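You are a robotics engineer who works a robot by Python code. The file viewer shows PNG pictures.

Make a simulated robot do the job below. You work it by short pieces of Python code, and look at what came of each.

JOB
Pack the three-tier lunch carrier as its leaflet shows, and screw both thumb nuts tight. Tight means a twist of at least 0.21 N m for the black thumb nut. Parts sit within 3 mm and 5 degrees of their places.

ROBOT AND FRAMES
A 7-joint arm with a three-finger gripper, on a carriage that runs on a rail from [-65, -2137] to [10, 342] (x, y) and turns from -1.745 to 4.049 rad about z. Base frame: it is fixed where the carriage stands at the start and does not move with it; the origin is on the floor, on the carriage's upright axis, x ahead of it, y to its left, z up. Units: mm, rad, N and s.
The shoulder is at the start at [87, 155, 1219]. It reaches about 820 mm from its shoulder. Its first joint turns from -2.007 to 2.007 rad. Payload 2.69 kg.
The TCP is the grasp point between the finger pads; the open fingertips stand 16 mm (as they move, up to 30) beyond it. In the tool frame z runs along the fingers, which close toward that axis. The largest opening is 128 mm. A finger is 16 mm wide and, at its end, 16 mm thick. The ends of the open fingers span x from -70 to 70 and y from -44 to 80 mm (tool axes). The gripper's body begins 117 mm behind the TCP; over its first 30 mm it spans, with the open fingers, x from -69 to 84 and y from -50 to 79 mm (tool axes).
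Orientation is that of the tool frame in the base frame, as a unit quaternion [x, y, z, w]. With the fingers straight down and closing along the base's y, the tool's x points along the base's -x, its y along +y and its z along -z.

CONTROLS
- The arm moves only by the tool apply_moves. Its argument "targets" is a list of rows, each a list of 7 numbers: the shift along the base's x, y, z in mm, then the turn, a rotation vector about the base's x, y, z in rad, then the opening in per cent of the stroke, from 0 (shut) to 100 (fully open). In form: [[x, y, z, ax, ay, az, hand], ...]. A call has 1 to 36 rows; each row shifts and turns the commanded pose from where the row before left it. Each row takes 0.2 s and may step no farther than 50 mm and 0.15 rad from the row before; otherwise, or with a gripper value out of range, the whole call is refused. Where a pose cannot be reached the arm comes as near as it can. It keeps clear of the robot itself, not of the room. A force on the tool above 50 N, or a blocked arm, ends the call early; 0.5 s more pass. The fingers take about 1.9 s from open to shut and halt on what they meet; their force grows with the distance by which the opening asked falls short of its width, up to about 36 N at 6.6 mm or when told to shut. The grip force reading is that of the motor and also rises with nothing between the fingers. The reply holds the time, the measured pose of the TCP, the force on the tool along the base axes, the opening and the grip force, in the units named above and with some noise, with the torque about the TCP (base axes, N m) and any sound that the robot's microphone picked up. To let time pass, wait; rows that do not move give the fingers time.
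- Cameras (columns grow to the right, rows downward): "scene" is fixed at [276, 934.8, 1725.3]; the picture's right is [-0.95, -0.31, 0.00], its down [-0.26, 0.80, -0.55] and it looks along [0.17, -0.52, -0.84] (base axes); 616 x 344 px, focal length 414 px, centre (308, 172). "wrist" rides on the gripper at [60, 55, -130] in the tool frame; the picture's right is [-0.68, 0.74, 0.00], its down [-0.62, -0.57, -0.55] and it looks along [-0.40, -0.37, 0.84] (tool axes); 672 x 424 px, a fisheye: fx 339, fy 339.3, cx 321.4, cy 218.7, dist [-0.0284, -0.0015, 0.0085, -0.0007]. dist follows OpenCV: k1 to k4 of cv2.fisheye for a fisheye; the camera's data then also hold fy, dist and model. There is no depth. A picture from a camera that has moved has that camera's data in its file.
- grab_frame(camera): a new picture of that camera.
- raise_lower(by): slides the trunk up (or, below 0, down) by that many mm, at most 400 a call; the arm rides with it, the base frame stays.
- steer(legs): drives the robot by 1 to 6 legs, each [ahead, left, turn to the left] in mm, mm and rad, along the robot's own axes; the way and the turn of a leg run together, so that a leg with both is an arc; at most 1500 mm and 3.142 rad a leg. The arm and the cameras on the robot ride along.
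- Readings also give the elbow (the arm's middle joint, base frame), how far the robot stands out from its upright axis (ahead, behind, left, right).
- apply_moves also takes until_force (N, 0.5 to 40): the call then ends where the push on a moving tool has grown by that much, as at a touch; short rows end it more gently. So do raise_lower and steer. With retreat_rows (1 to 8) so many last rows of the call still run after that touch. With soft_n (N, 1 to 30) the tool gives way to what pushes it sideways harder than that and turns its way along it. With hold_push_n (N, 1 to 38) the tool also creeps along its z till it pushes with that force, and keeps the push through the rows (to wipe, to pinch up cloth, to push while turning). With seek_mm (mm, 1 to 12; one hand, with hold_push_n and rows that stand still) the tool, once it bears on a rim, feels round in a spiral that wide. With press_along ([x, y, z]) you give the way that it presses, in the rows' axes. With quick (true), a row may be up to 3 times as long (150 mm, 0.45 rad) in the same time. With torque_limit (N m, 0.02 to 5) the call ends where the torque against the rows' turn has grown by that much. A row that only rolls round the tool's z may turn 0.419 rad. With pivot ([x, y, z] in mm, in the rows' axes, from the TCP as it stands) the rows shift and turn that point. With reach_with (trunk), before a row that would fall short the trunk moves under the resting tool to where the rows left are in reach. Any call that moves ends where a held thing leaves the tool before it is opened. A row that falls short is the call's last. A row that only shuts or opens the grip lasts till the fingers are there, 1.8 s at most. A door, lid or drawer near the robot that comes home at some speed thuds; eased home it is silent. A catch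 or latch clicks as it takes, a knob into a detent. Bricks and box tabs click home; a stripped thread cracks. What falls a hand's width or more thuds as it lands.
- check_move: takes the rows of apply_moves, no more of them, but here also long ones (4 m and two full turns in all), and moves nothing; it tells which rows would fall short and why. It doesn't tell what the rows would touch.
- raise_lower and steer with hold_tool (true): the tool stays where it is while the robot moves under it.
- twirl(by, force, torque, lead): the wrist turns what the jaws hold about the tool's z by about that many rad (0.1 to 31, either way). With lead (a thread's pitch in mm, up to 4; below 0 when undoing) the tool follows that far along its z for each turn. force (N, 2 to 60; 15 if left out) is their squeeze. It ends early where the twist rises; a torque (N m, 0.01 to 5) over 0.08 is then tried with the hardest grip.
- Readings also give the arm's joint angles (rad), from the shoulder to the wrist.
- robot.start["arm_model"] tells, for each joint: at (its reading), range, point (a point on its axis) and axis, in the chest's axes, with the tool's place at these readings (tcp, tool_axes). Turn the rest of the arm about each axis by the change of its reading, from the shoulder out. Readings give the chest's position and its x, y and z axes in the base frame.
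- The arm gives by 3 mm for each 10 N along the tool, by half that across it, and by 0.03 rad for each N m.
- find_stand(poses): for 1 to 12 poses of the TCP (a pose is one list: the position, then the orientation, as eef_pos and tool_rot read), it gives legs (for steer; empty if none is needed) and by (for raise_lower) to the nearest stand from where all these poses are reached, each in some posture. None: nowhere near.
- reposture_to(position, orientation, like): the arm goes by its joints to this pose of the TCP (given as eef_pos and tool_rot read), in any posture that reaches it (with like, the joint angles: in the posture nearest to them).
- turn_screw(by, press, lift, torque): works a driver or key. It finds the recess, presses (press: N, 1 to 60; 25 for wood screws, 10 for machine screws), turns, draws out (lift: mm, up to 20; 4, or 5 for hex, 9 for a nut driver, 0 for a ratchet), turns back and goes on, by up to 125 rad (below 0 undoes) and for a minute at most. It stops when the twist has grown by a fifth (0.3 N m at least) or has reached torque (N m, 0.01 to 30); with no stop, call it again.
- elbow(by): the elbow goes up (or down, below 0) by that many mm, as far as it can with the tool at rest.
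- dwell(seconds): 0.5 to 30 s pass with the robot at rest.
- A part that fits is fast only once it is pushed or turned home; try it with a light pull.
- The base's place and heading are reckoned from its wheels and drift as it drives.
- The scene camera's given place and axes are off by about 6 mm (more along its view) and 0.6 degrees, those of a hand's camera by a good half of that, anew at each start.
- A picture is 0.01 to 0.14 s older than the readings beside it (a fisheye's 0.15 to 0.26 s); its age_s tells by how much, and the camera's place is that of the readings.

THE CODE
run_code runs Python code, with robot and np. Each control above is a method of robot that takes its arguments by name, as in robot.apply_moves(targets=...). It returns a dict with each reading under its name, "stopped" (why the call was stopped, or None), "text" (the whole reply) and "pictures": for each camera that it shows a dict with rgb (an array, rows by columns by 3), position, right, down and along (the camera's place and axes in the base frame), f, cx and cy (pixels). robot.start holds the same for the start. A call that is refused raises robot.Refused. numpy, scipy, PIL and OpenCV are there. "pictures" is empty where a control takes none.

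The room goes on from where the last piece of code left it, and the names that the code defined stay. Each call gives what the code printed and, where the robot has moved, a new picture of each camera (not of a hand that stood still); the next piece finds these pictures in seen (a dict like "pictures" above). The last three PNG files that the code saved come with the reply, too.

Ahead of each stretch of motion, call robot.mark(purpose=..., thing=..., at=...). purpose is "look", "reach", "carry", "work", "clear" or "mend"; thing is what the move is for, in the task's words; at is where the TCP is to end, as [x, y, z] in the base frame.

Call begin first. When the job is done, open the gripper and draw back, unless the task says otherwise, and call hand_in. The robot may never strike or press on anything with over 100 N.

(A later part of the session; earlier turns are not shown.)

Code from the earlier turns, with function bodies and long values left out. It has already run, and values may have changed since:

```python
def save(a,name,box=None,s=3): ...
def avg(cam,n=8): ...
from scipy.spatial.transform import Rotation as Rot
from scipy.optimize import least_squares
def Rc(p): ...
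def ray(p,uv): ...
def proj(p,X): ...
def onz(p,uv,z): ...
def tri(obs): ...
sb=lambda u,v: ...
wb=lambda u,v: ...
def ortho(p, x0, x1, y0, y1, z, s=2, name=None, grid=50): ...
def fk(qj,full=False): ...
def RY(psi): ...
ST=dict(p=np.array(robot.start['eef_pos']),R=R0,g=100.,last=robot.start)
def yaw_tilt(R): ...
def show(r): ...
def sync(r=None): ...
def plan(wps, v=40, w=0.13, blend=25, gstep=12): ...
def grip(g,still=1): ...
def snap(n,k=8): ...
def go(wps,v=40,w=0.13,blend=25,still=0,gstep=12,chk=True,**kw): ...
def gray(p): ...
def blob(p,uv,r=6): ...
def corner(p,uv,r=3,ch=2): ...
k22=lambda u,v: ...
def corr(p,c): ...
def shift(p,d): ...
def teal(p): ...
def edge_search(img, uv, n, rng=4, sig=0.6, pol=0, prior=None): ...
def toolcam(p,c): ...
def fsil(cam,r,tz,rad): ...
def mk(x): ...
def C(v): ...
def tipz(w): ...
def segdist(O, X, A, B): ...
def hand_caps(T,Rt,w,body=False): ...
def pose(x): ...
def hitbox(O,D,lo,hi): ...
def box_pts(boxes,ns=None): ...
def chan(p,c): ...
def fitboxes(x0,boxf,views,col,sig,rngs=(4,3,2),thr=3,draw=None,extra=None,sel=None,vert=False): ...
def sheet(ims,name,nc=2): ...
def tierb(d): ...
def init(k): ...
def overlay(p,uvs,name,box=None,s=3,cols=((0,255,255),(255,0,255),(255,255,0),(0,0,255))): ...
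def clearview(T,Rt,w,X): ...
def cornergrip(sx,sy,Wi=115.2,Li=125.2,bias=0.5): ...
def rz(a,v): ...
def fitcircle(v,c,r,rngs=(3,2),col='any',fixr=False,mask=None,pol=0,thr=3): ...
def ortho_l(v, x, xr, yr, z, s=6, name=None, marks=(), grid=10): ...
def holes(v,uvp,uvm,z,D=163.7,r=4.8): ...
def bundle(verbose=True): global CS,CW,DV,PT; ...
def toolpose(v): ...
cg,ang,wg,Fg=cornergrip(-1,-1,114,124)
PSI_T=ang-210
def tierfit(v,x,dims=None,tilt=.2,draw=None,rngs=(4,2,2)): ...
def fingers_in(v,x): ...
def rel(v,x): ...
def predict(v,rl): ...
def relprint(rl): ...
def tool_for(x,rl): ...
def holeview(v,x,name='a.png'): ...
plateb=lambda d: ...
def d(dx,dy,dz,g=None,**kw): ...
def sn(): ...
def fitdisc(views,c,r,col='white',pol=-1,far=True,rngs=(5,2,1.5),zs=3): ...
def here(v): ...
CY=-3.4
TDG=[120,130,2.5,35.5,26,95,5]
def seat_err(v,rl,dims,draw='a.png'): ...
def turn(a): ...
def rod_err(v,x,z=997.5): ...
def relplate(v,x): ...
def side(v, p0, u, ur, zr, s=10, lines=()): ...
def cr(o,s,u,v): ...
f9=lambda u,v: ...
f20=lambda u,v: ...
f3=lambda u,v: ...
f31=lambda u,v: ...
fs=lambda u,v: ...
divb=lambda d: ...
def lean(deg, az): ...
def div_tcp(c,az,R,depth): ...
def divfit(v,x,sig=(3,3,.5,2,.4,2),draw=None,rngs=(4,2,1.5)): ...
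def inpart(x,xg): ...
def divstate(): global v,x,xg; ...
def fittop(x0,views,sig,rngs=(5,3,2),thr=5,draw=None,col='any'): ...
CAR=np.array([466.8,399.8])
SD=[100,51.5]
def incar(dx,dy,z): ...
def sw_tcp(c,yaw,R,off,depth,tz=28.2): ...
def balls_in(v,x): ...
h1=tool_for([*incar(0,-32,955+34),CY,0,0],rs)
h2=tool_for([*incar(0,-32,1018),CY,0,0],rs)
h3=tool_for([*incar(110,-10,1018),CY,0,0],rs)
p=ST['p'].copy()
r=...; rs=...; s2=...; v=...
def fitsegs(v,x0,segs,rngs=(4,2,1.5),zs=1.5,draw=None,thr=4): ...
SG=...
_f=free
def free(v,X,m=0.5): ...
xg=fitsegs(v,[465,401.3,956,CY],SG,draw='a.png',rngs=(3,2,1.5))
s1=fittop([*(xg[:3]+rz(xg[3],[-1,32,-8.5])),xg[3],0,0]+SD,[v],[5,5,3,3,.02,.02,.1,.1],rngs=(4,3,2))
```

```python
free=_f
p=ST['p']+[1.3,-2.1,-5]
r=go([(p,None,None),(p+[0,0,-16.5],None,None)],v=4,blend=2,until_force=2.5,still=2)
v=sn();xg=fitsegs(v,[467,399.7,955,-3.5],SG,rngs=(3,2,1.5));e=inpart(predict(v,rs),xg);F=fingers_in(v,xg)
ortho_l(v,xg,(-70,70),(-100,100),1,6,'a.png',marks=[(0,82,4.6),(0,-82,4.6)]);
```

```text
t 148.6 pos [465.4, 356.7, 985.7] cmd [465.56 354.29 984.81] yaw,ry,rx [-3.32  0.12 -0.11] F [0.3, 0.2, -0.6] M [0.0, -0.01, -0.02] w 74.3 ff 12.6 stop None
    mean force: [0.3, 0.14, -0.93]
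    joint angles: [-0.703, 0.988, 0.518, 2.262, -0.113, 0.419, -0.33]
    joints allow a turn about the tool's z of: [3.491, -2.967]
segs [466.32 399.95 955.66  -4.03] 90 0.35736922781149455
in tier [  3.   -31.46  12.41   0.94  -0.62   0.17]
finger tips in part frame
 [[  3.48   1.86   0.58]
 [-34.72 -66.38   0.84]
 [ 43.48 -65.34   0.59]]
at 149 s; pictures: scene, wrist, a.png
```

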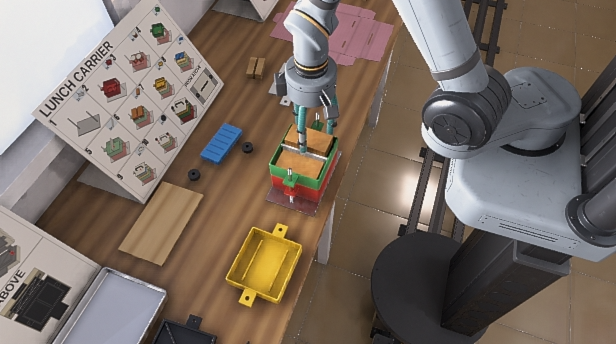

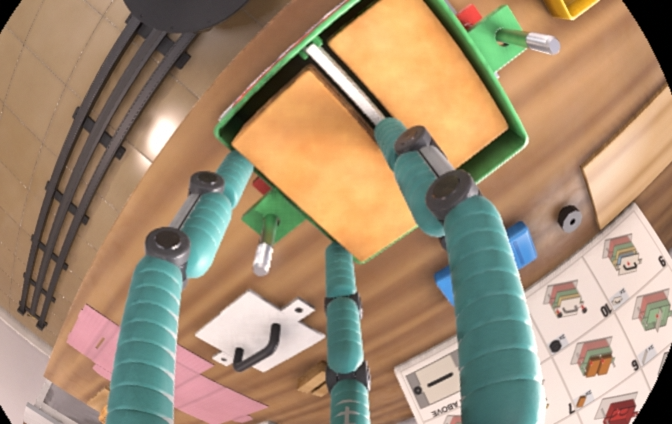

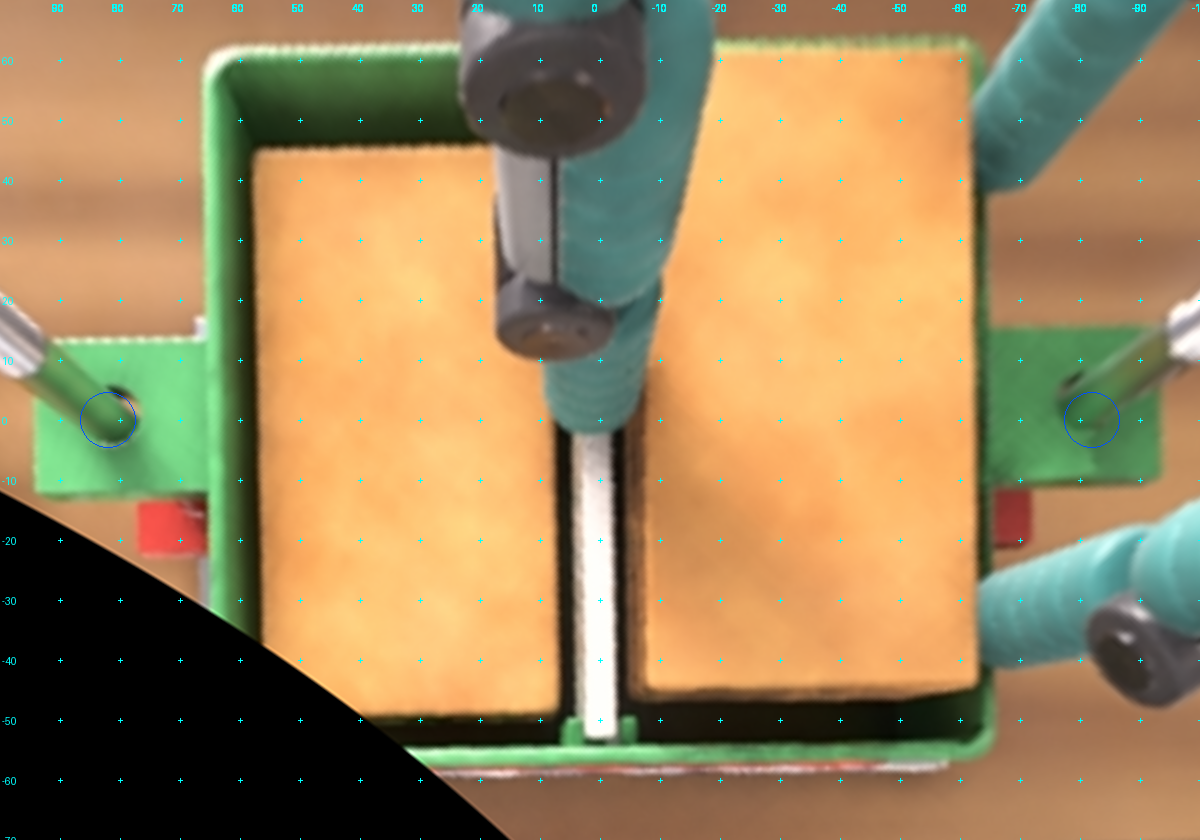

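```python
robot.mark(purpose='clear',thing='sandwich',at=[465,356,1035])
r=grip(61.5,1)
v=sn()
SG2=[((60,20,2),(60,57,2)),((60,-55,2),(60,-20,2)),((-57,-55,2),(-57,-10,2)),((-57,10,2),(-57,30,2)),((13,70,0),(13,92,0)),((-13,78,0),(-13,93,0)),((-11,95,0),(2,95,0)),((-11,-95,0),(2,-95,0)),((-13,-93,0),(-13,-76,0)),((13,-85,0),(13,-68,0)),((20,65,2),(52,65,2))]
xg=fitsegs(v,xg[:4]+[2.2,.2,0,.6],SG2,rngs=(2,1.5,1.5),draw='b.png')
for sg in(1,-1):
    s=fittop([*(xg[:3]+rz(xg[3],[0,32*sg,-8.5])),xg[3],0,0]+SD,[v],[5,5,3,3,.02,.02,.1,.1],rngs=(4,3,2));inpart(s,xg)
sheet([ortho_l(v,xg,(-70,70),(-100,100),z,6,marks=[(0,82,4.6),(0,-82,4.6)]) for z in (1,-8)],'c.png',1)
```

```text
t 149.7 pos [465.5, 356.8, 985.7] cmd [465.56 354.29 984.81] yaw,ry,rx [-3.32  0.12 -0.11] F [0.0, -0.4, -0.1] M [0.0, 0.02, 0.02] w 78.6 ff 0.0 stop None
    mean force: [0.16, 0.06, -0.08]
    joint angles: [-0.703, 0.988, 0.518, 2.262, -0.113, 0.419, -0.33]
    joints allow a turn about the tool's z of: [3.491, -2.967]
segs [468.87 400.11 954.98  -3.28] 116 0.18263012226096526
top [469.59 433.16 948.03  -2.68   0.     0.    99.95  51.6 ] [46]
in tier [-1.17 33.04 -6.95  0.59  0.    0.  ]
top [468.9  368.28 947.48  -3.33   0.    -0.    99.99  51.52] [57]
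in tier [  1.85 -31.78  -7.49  -0.05   0.    -0.  ]
at 150 s; pictures: scene, wrist, b.png, c.png
```

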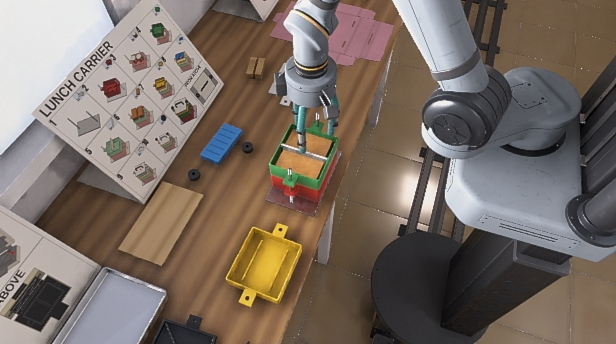

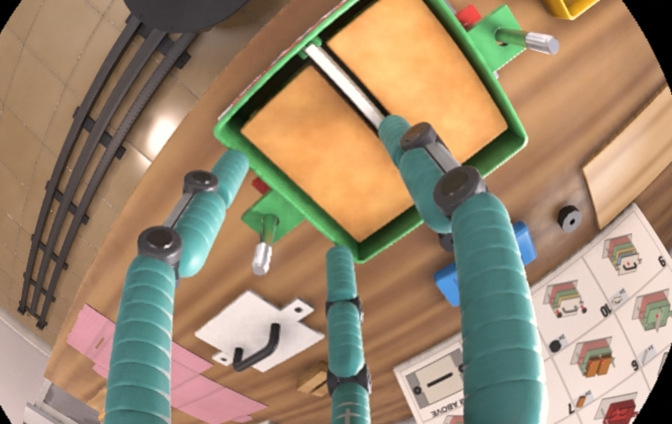

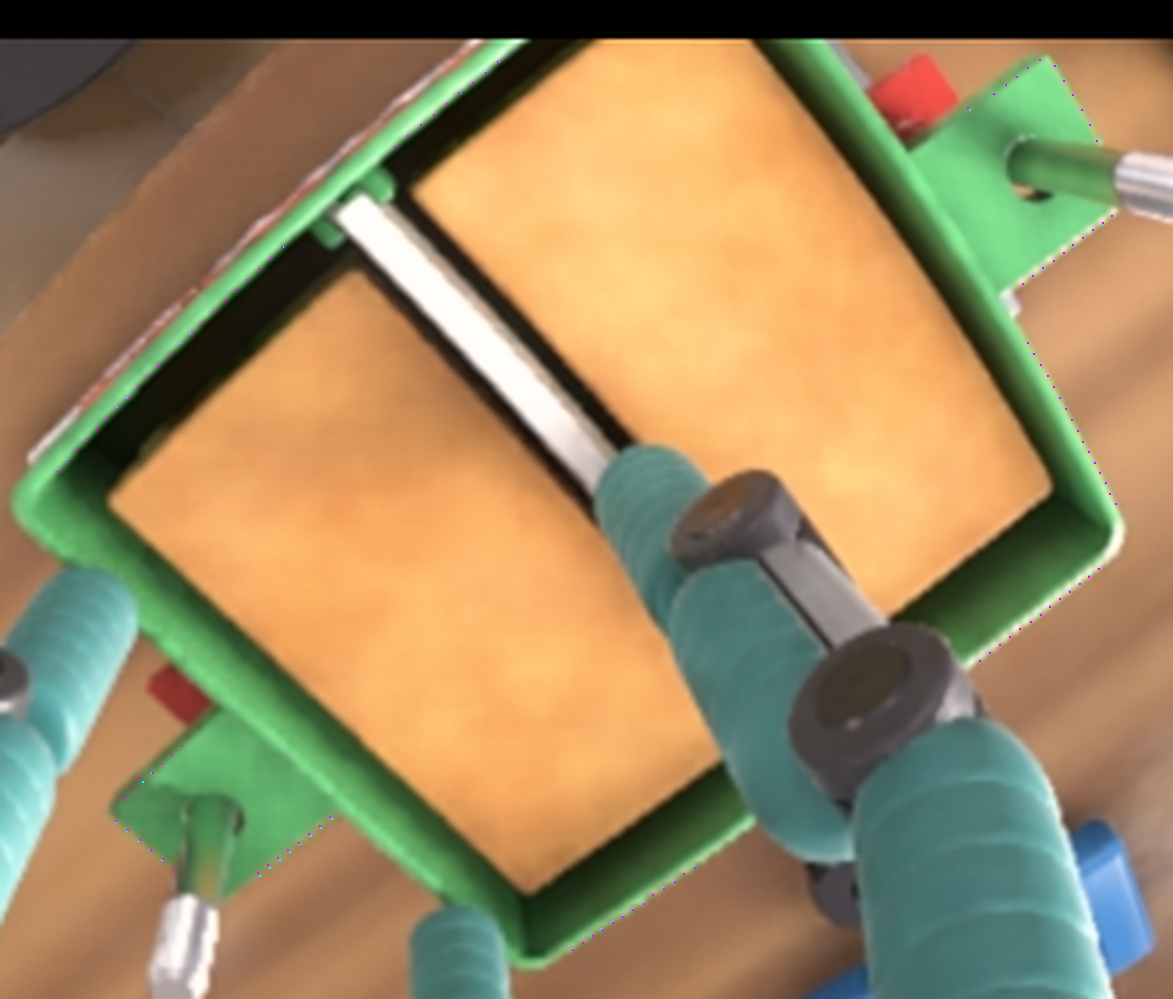

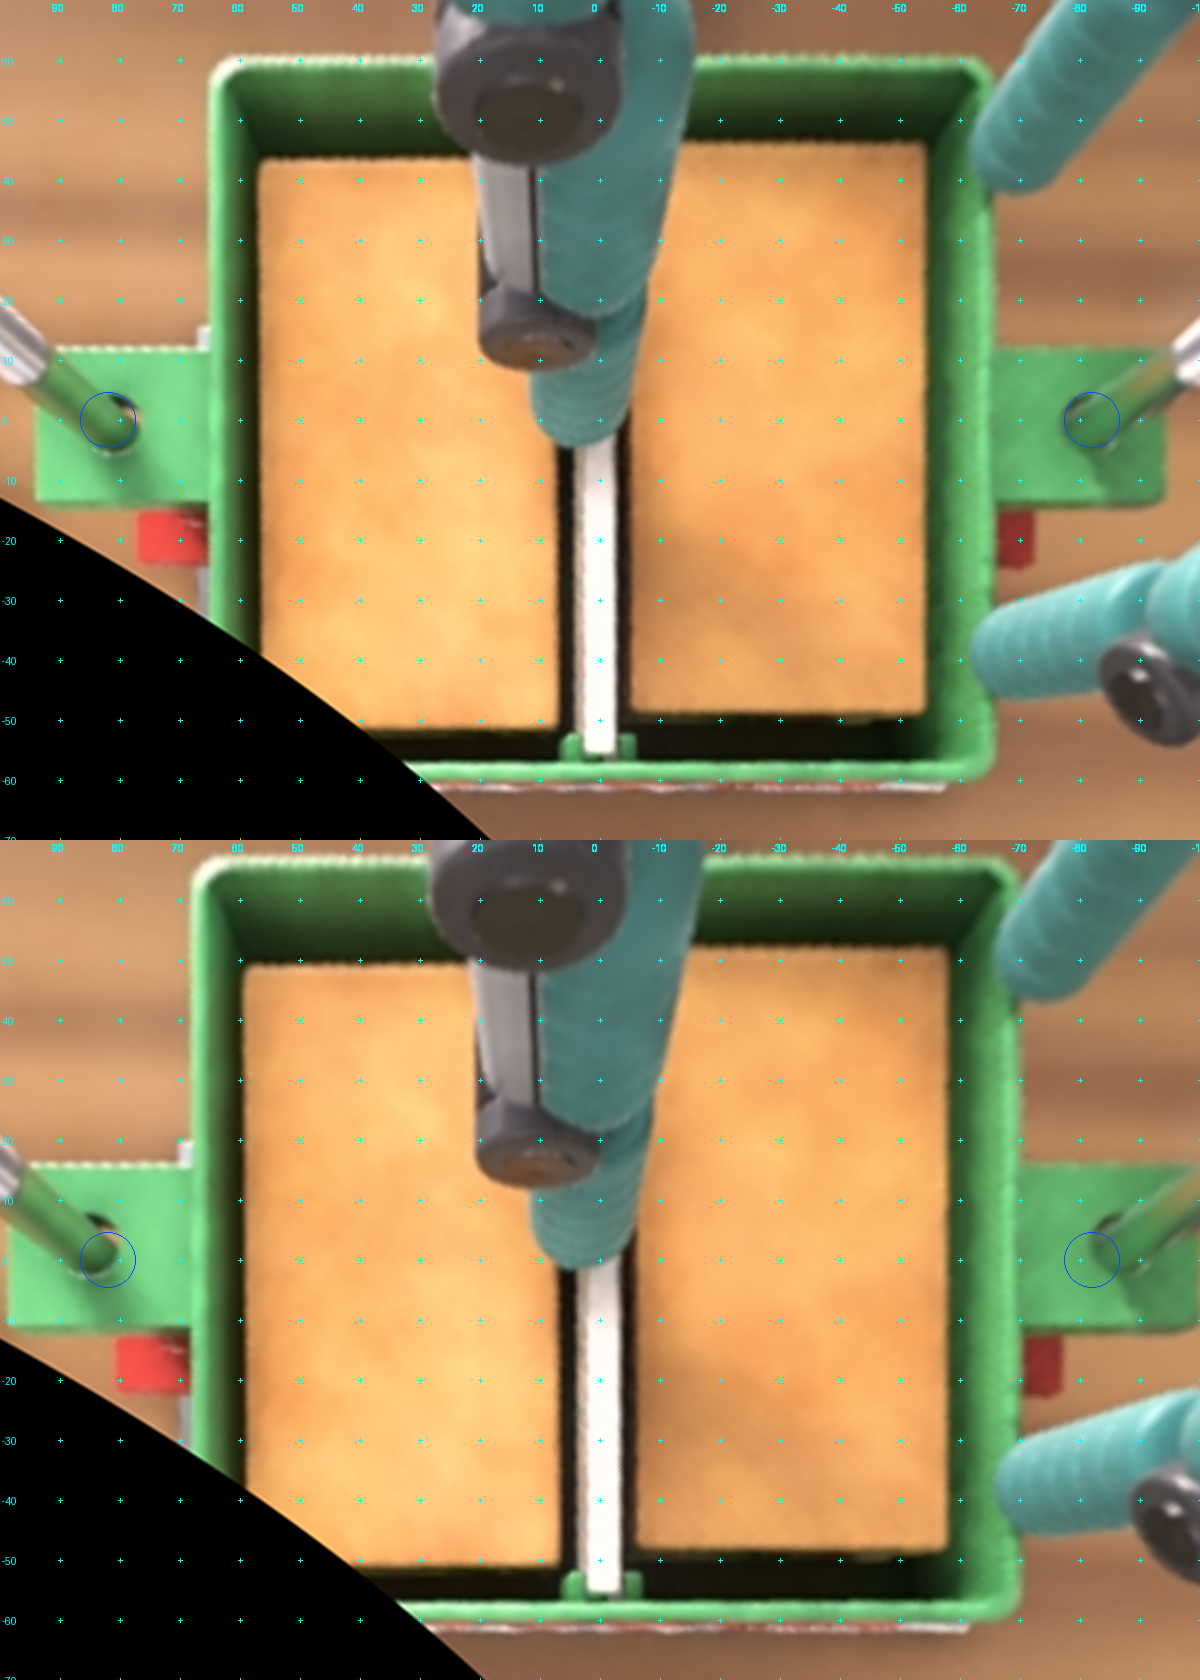

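```python
F=fingers_in(v,xg);here(v);ST['R']=h1[1];p=ST['p'].copy();dl=rz(xg[3],[1-F[0,0],-31-F[0,1]])
robot.mark(purpose='work',thing='sandwich',at=list(p+dl+[-2,0,-11]))
r=go([(p+dl*.1+[0,0,3],None,None),(p+dl+[0,0,3],None,None),(p+dl+[0,0,-6],None,None)],v=14,blend=4)
r=d(0,0,-7,v=1.5,until_force=2,still=2)
def sws():
    global v,xg
    v=sn();xg=fitsegs(v,xg,SG2,rngs=(4,2,1.5));fingers_in(v,xg)
    for sg in(1,-1):
        s=fittop([*(xg[:3]+rz(xg[3],[0,32*sg,-8.5])),xg[3],0,0,100.7,52],[v],[5,5,.5,3,.02,.02,.1,.1],rngs=(5,3,2));inpart(s,xg)
    sheet([ortho_l(v,xg,(-70,70),(-100,100),z,6,marks=[(0,82,4.6),(0,-82,4.6)]) for z in (1,-8.5)],'c.png',1)
xg=np.r_[467.3,399.8,955,-3.4,0,0];sws()
```

```text
finger tips in part frame
 [[  1.07   3.76   1.78]
 [-39.88 -67.2    2.05]
 [ 42.05 -67.18   1.79]]
t 151.2 pos [464.7, 322.1, 978.7] cmd [465.5  321.93 978.42] yaw,ry,rx [-3.32  0.12 -0.11] F [-0.5, 0.4, 0.4] M [0.01, 0.0, 0.0] w 78.6 ff 0.0 stop None
    joint angles: [-0.63, 1.011, 0.539, 2.262, -0.106, 0.394, -0.419]
    joints allow a turn about the tool's z of: [3.491, -2.793]
t 152.9 pos [464.8, 322.0, 975.6] cmd [464.8 322.  975.6] yaw,ry,rx [-3.32  0.12 -0.11] F [-0.1, 0.1, 0.1] M [0.05, 0.01, -0.02] w 78.6 ff 0.2 stop stopped in row 6: the force on the tool changed by as much as was asked; the commanded pose now lies on the row's line, as far along as the tool got
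    joint angles: [-0.628, 1.012, 0.555, 2.262, -0.101, 0.377, -0.417]
    joints allow a turn about the tool's z of: [3.491, -2.967]
    stopped in row 6: the force on the tool changed by as much as was asked; the commanded pose now lies on the row's line, as far along as the tool got
segs [467.87 398.59 953.33  -3.27] 84 0.27327264298830395
finger tips in part frame
 [[   1.59  -31.63   -6.77]
 [ -39.31 -102.62   -6.66]
 [  42.62 -102.55   -6.77]]
top [469.92 431.09 945.37  -2.78  -0.     0.   100.7   52.07] [38]
in tier [ 0.2  32.57 -7.95  0.49 -0.    0.  ]
top [468.39 367.61 945.98  -3.25  -0.    -0.   100.7   52.13] [60]
in tier [  2.28 -30.9   -7.35   0.02  -0.    -0.  ]
at 153 s; pictures: scene, wrist, c.png
```

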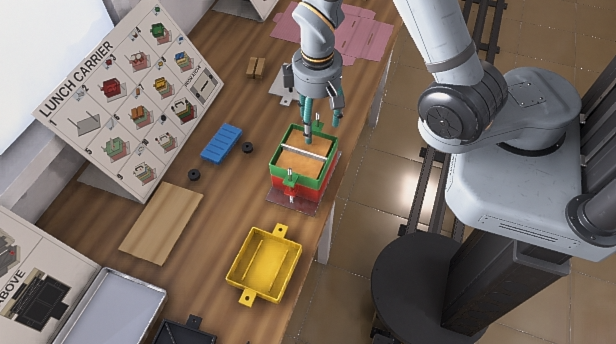

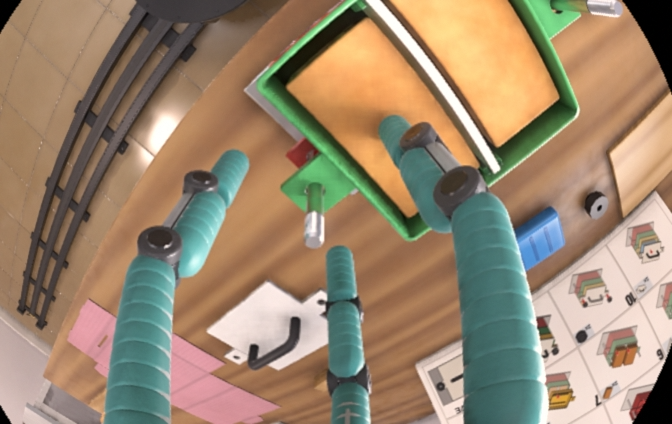

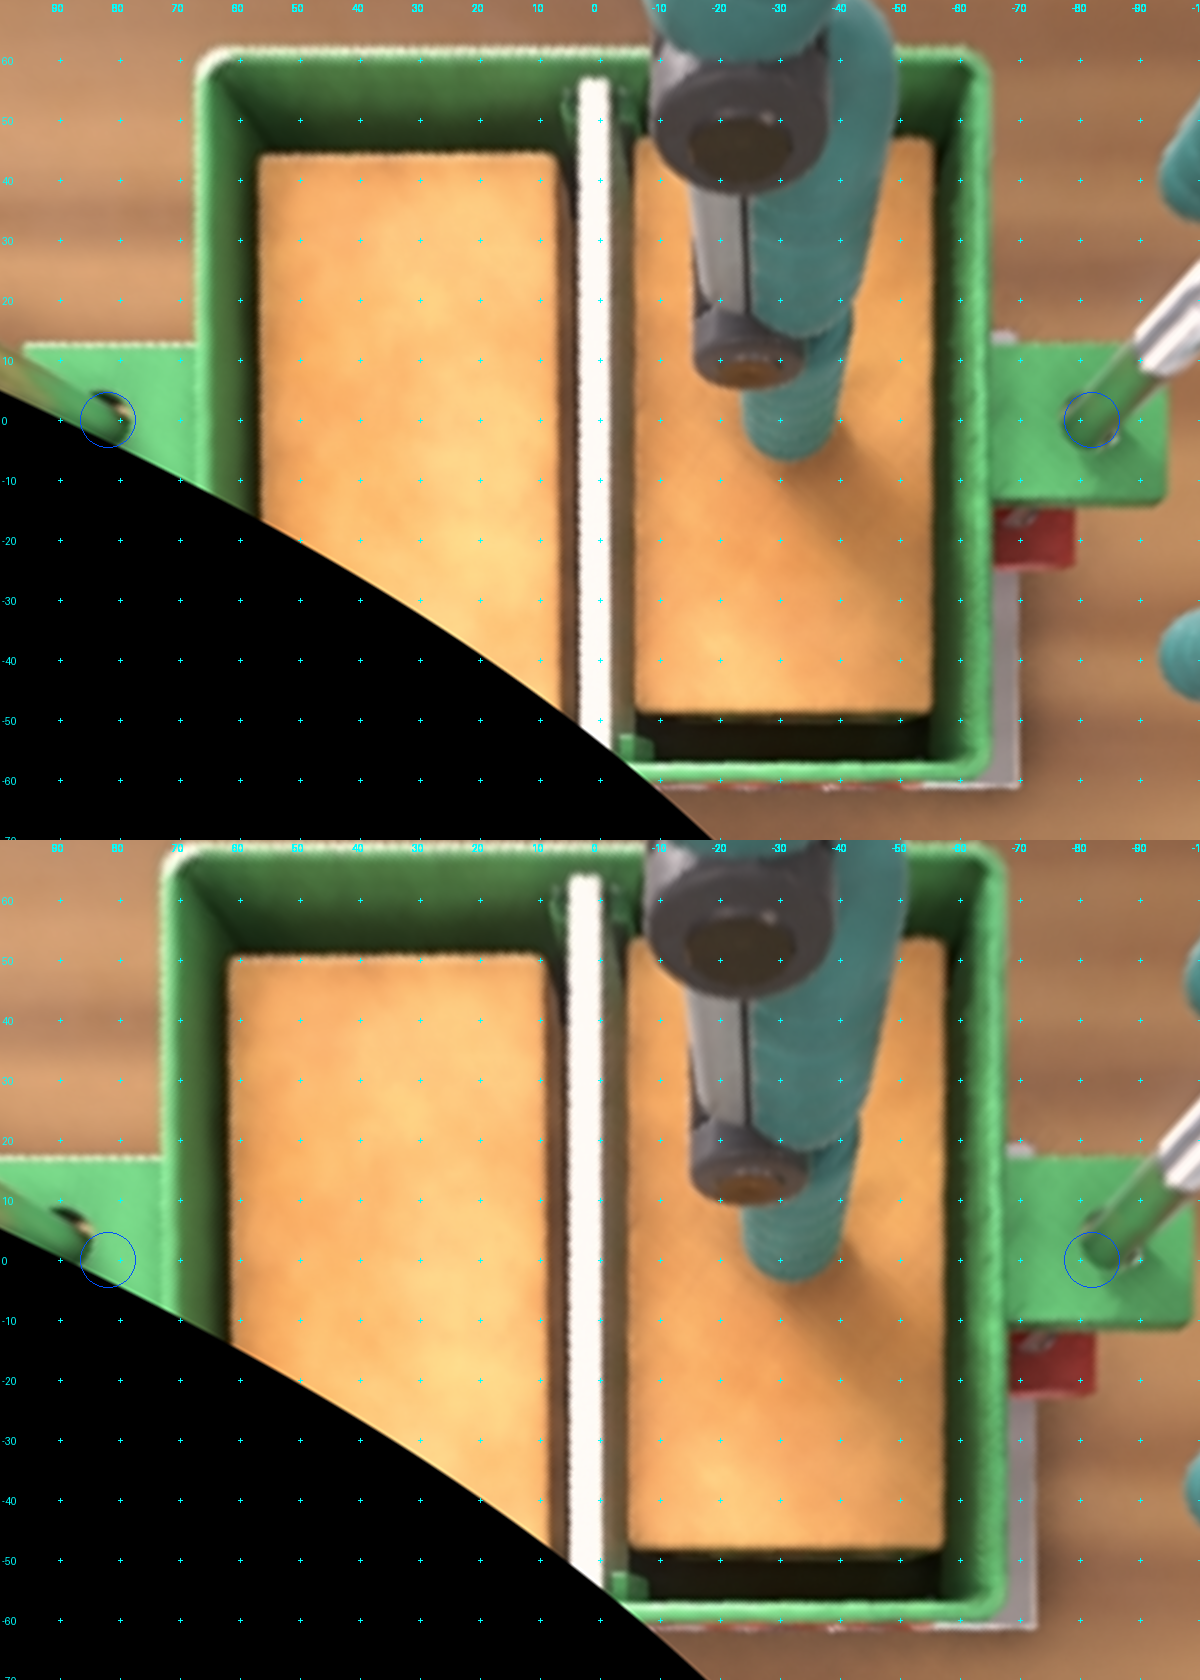

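```python
g=61.5
r=robot.apply_moves(targets=[[0,0,-1.4,0,0,0,g],[-1,0,0,0,0,0,g],[-1.2,0,0,0,0,0,g],[-1,0,0,0,0,0,g],[0,0,0,0,0,0,g],[0,0,0,0,0,0,g]]);ST['p']+=[-3.2,0,-1.4];show(r)
xg[2]=954.5;sws()
```

```text
t 154.2 pos [462.0, 321.6, 973.5] cmd [461.6 322.  974.2] yaw,ry,rx [-3.32 -0.    0.11] F [1.1, -0.8, 3.2] M [0.17, 0.01, -0.07] w 78.6 ff 0.2 stop None
    mean force: [0.51, -0.17, 2.57]
    joint angles: [-0.63, 1.018, 0.552, 2.272, -0.089, 0.368, -0.429]
    joints allow a turn about the tool's z of: [3.491, -2.967]
segs [467.58 398.35 954.02  -3.59] 88 0.35898872043280394
finger tips in part frame
 [[  -0.84  -30.63   -8.16]
 [ -41.66 -101.67   -8.27]
 [  40.27 -101.5    -8.34]]
top [469.08 433.42 945.9   -2.91  -0.     0.   100.7   52.05] [52]
in tier [-0.69 35.1  -8.12  0.68 -0.    0.  ]
top [465.92 368.37 945.7   -3.51  -0.     0.   100.7   52.02] [60]
in tier [  0.22 -30.02  -8.32   0.08  -0.     0.  ]
at 154 s; pictures: scene, wrist, c.png
```

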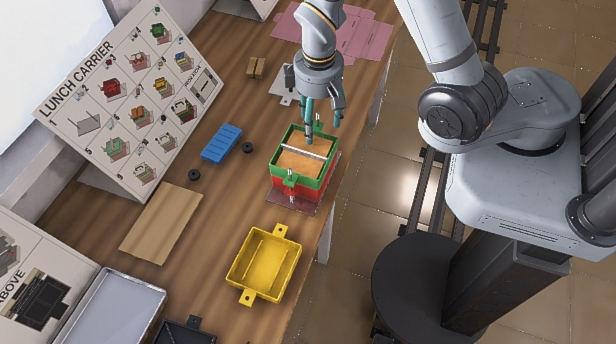

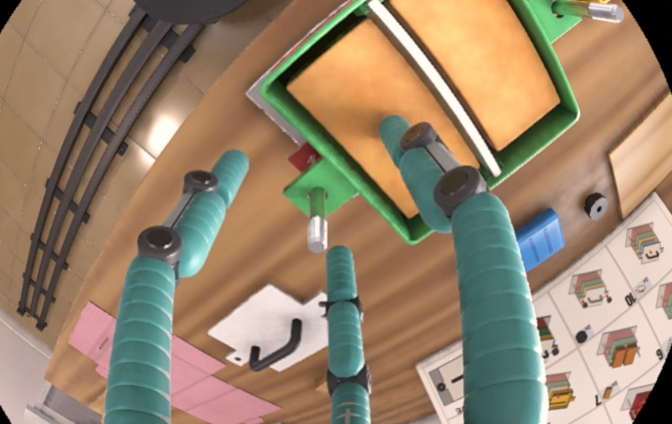

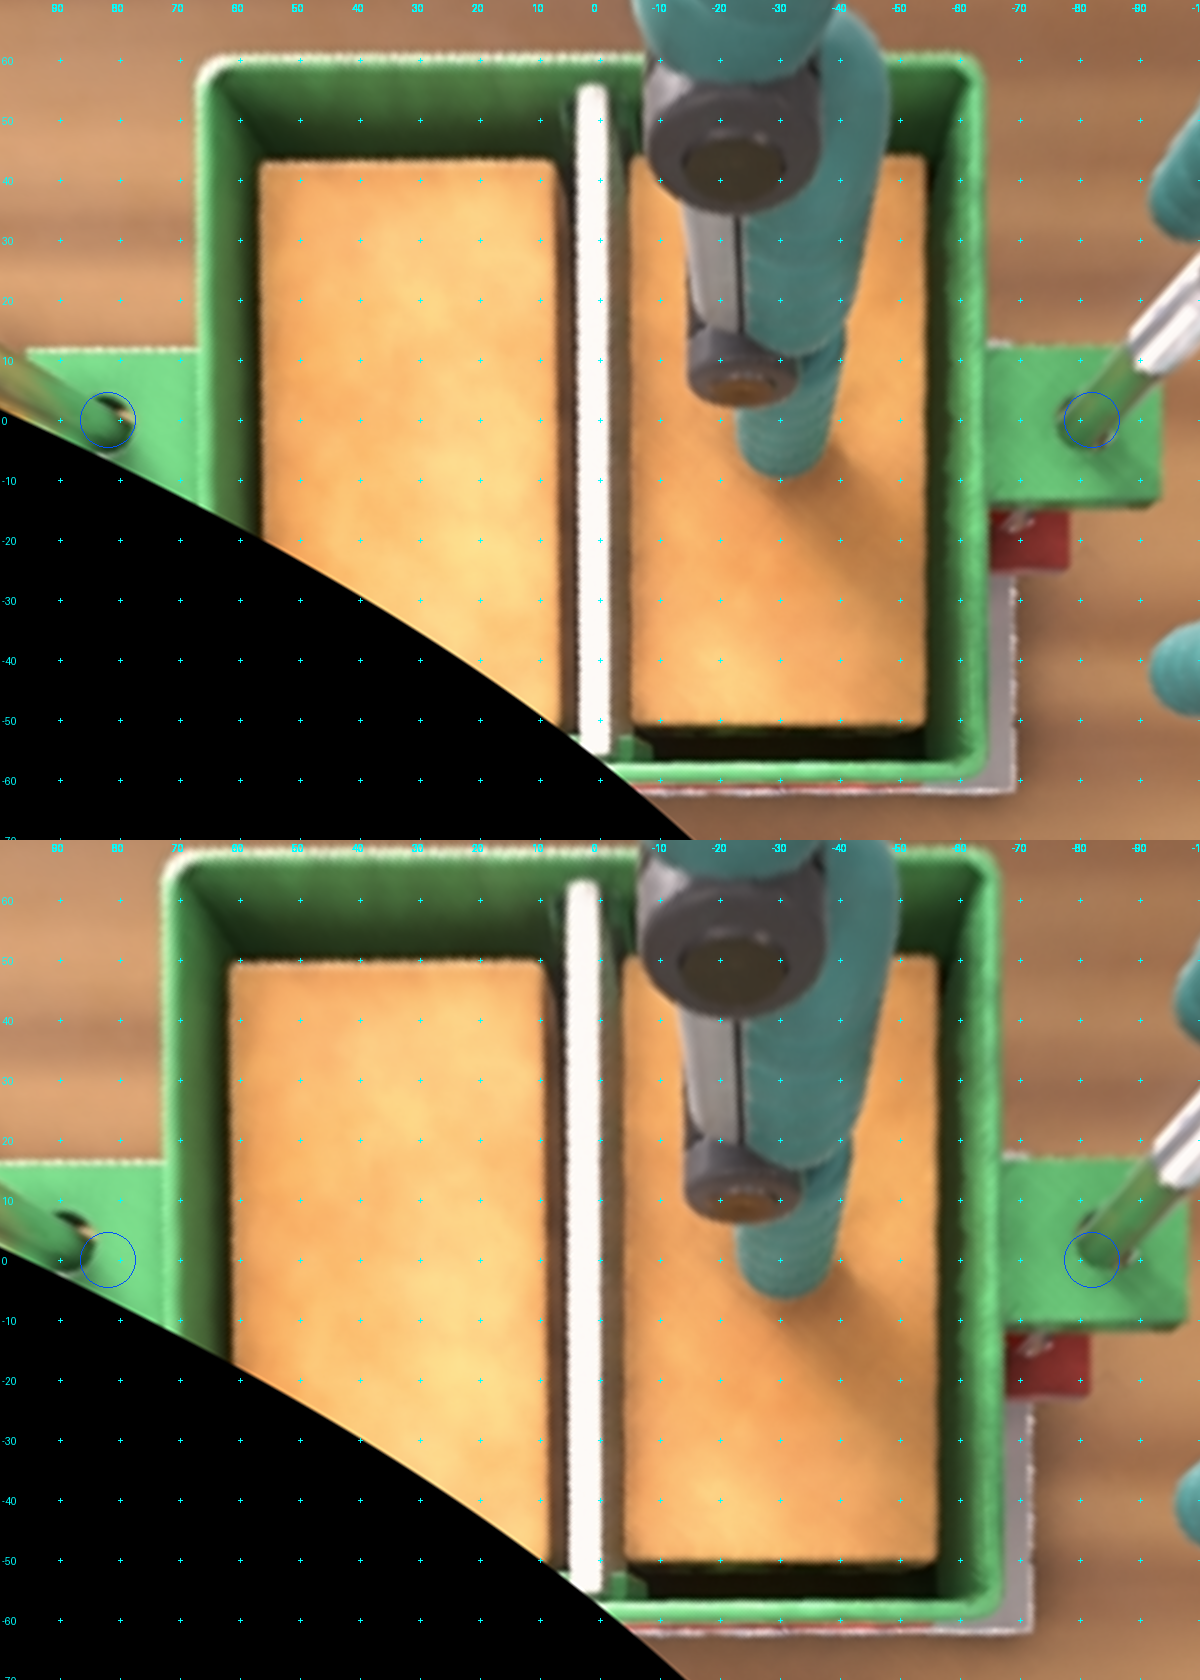

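```python
here(v);ST['R']=h1[1];p=ST['p'].copy();TDY=[120,130,2.8,21.5,26,95,5]
ty=np.array([472.2,648,876.3])+rz(-3.7,cg)
robot.mark(purpose='reach',thing='yellow tier',at=[ty[0],ty[1],882])
r=go([(p+[0,0,72],None,None),([480,590,1045],RY(-32),74),([ty[0],ty[1],985],RY(-3.7+PSI_T),76),([ty[0],ty[1],918],None,None)],v=38,blend=22,still=3)
v=sn();xy=tierfit(v,[472.2,648,876.3,-3.7,0,0],TDY,draw='a.png');fingers_in(v,xy)
ortho_l(v,xy,(-75,75),(-105,105),-19,7,'b.png');
```

```text
t 157.9 pos [484.9, 653.3, 920.4] cmd [485.43 650.25 918.  ] yaw,ry,rx [-38.9   -0.39  -0.26] F [0.4, 0.1, 0.4] M [0.03, -0.03, 0.03] w 95.9 ff 0.1 stop None
    mean force: [0.29, -0.14, 0.04]
    joint angles: [-1.127, 0.658, 0.897, 1.759, -0.159, 0.557, 1.016]
    joints allow a turn about the tool's z of: [2.094, -4.189]
fit [473.06 648.05 875.29  -3.63  -0.1   -0.01 120.   130.01   2.79  21.5   26.3   94.98   5.  ] 
 sd [0.04 0.06 0.12 0.03 0.11 0.1  0.05 0.05 0.05 0.05 0.09 0.05 0.05] n [166] med 0.11840933421041147
finger tips in part frame
 [[ 44.69  50.31  18.48]
 [-43.28   9.66  18.11]
 [ 35.91 -46.2   18.84]]
at 158 s; pictures: scene, wrist, a.png, b.png
```

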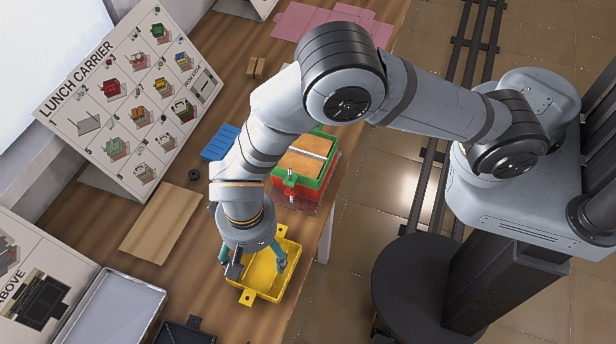

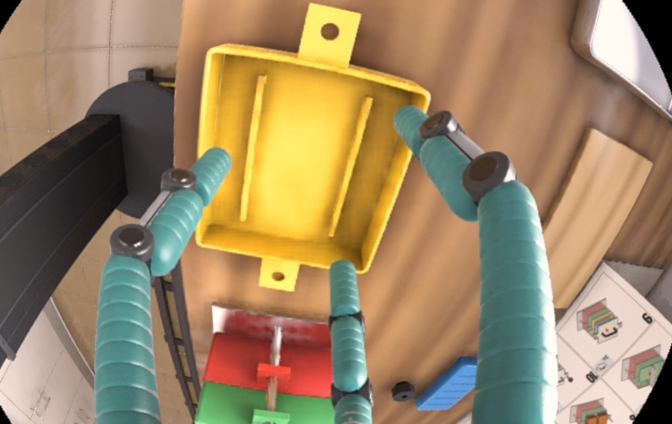

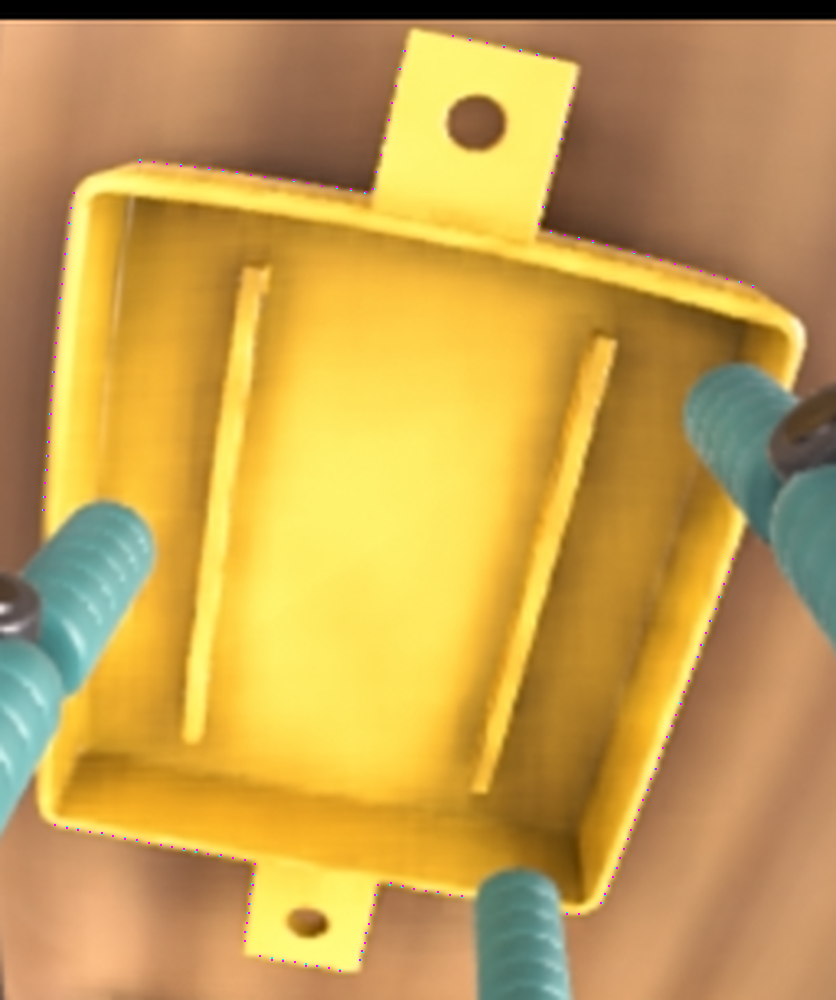

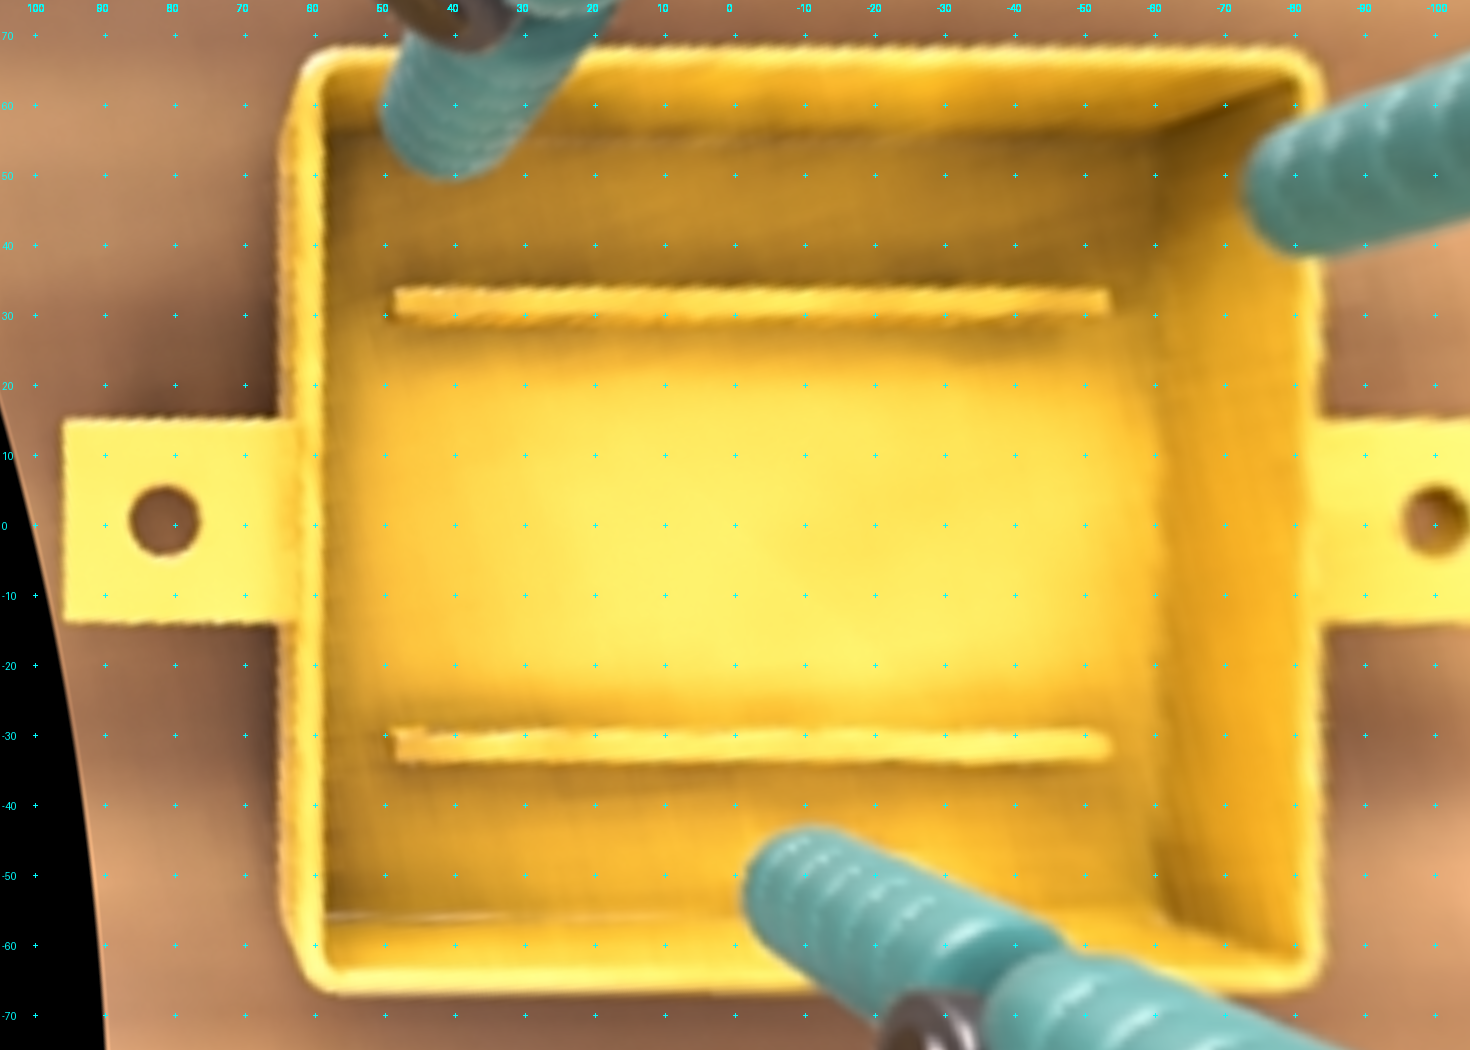

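```python
side(v,np.r_[CAR,0]+rz(CY,[0,65]),CY,(-75,75),(840,965),8).save('c.png')
here(v);ST['R']=RY(-3.7+PSI_T)
tg=xy[:3]+rz(xy[3],[13.0,.55])+[0,0,-19.3+tipz(101)]
r=go([(tg,RY(xy[3]-31),80)],v=14,still=2)
v=sn();x=tierfit(v,xy,TDY);F=fingers_in(v,x)
if np.abs(F.mean(0)[:2]-[13,.5]).max()<2.2 and F[:,2].max()<-16.5:
    r=grip(96,1)
    robot.mark(purpose='carry',thing='yellow tier',at=[480,400,986])
    r=d(0,0,30,v=12,still=2)
    v=sn();x=tierfit(v,x[:6]+[0,0,34,0,0,0],TDY,tilt=3,draw='a.png',rngs=(7,4,2,2));rl=rel(v,x);relprint(rl)
```

```text
t 159.6 pos [484.1, 646.2, 881.8] cmd [486.07 647.78 879.78] yaw,ry,rx [-34.7   -0.49  -0.75] F [-0.1, -1.5, 5.0] M [-0.32, -0.08, -0.05] w 102.2 ff 2.1 stop None
    mean force: [0.2, -1.97, 5.53]
    joint angles: [-1.161, 0.709, 1.012, 1.714, -0.161, 0.482, 0.967]
    joints allow a turn about the tool's z of: [2.269, -4.189]
fit [471.71 648.19 876.94  -3.5    0.12   0.06 120.   129.99   2.42  21.5   26.03  95.     5.  ] 
 sd [0.03 0.05 0.16 0.02 0.09 0.08 0.05 0.05 0.16 0.05 0.05 0.05 0.05] n [162] med 0.09758174776475723
finger tips in part frame
 [[ 43.13  48.39 -19.44]
 [-46.5   -1.06 -19.35]
 [ 41.13 -53.94 -17.91]]
at 160 s; pictures: scene, wrist, c.png
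```

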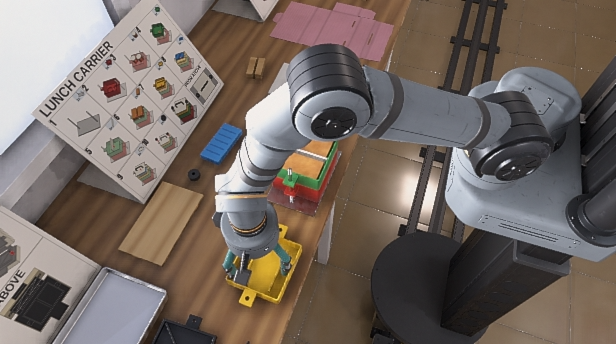

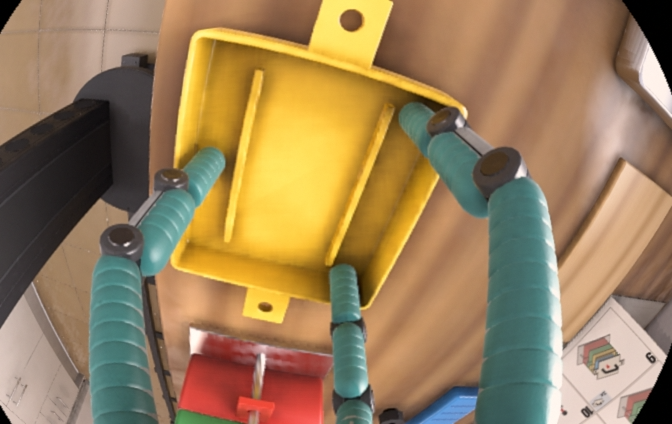

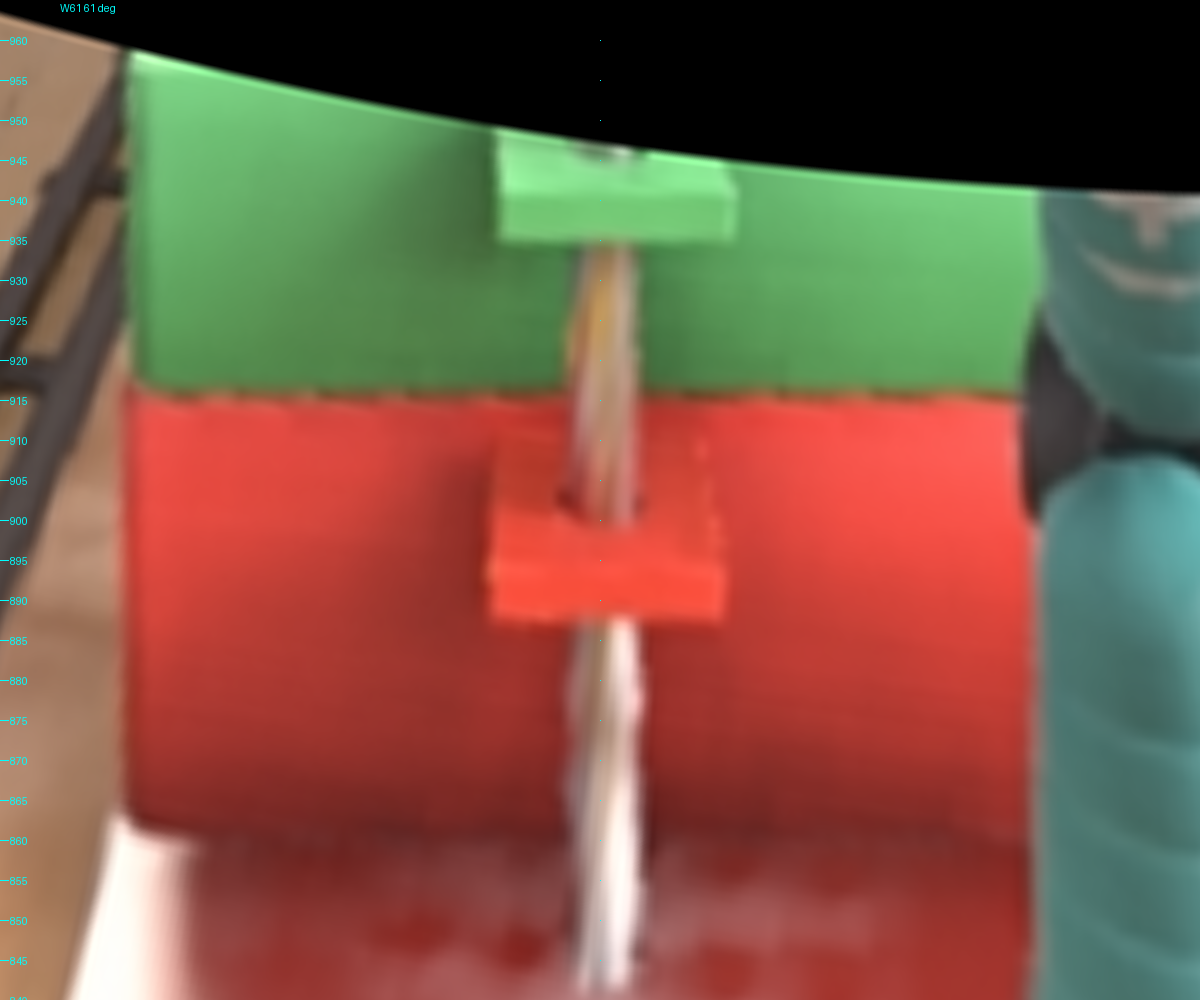

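```python
import inspect
robot.mark(purpose='reach',thing='yellow tier',at=[486,650,881])
d(0.4,2.7,1.2,still=2)
v=sn(); x=tierfit(v,x,TDY); F=fingers_in(v,x); print(F.mean(0))
```

```text
t 160.3 pos [485.7, 650.9, 879.7] cmd [486.47 650.48 880.98] yaw,ry,rx [-34.55  -0.3   -0.57] F [-0.3, -0.2, -0.4] M [0.01, 0.01, 0.0] w 102.0 ff 0.0 stop None
    mean force: [0.05, -0.08, 1.35]
    joint angles: [-1.159, 0.702, 1.019, 1.705, -0.147, 0.483, 0.956]
    joints allow a turn about the tool's z of: [2.269, -4.189]
fit [471.28 646.95 874.7   -3.02   0.2    0.29 120.   130.     2.8   21.5   26.14  95.     5.  ] 
 sd [0.04 0.07 0.12 0.03 0.13 0.16 0.05 0.05 0.05 0.05 0.09 0.05 0.05] n [113] med 0.12401729497497259
finger tips in part frame
 [[ 44.51  53.94 -19.99]
 [-45.41   5.4  -20.  ]
 [ 41.58 -48.2  -18.72]]
[ 13.56   3.71 -19.57]
at 160 s; pictures: scene, wrist
```

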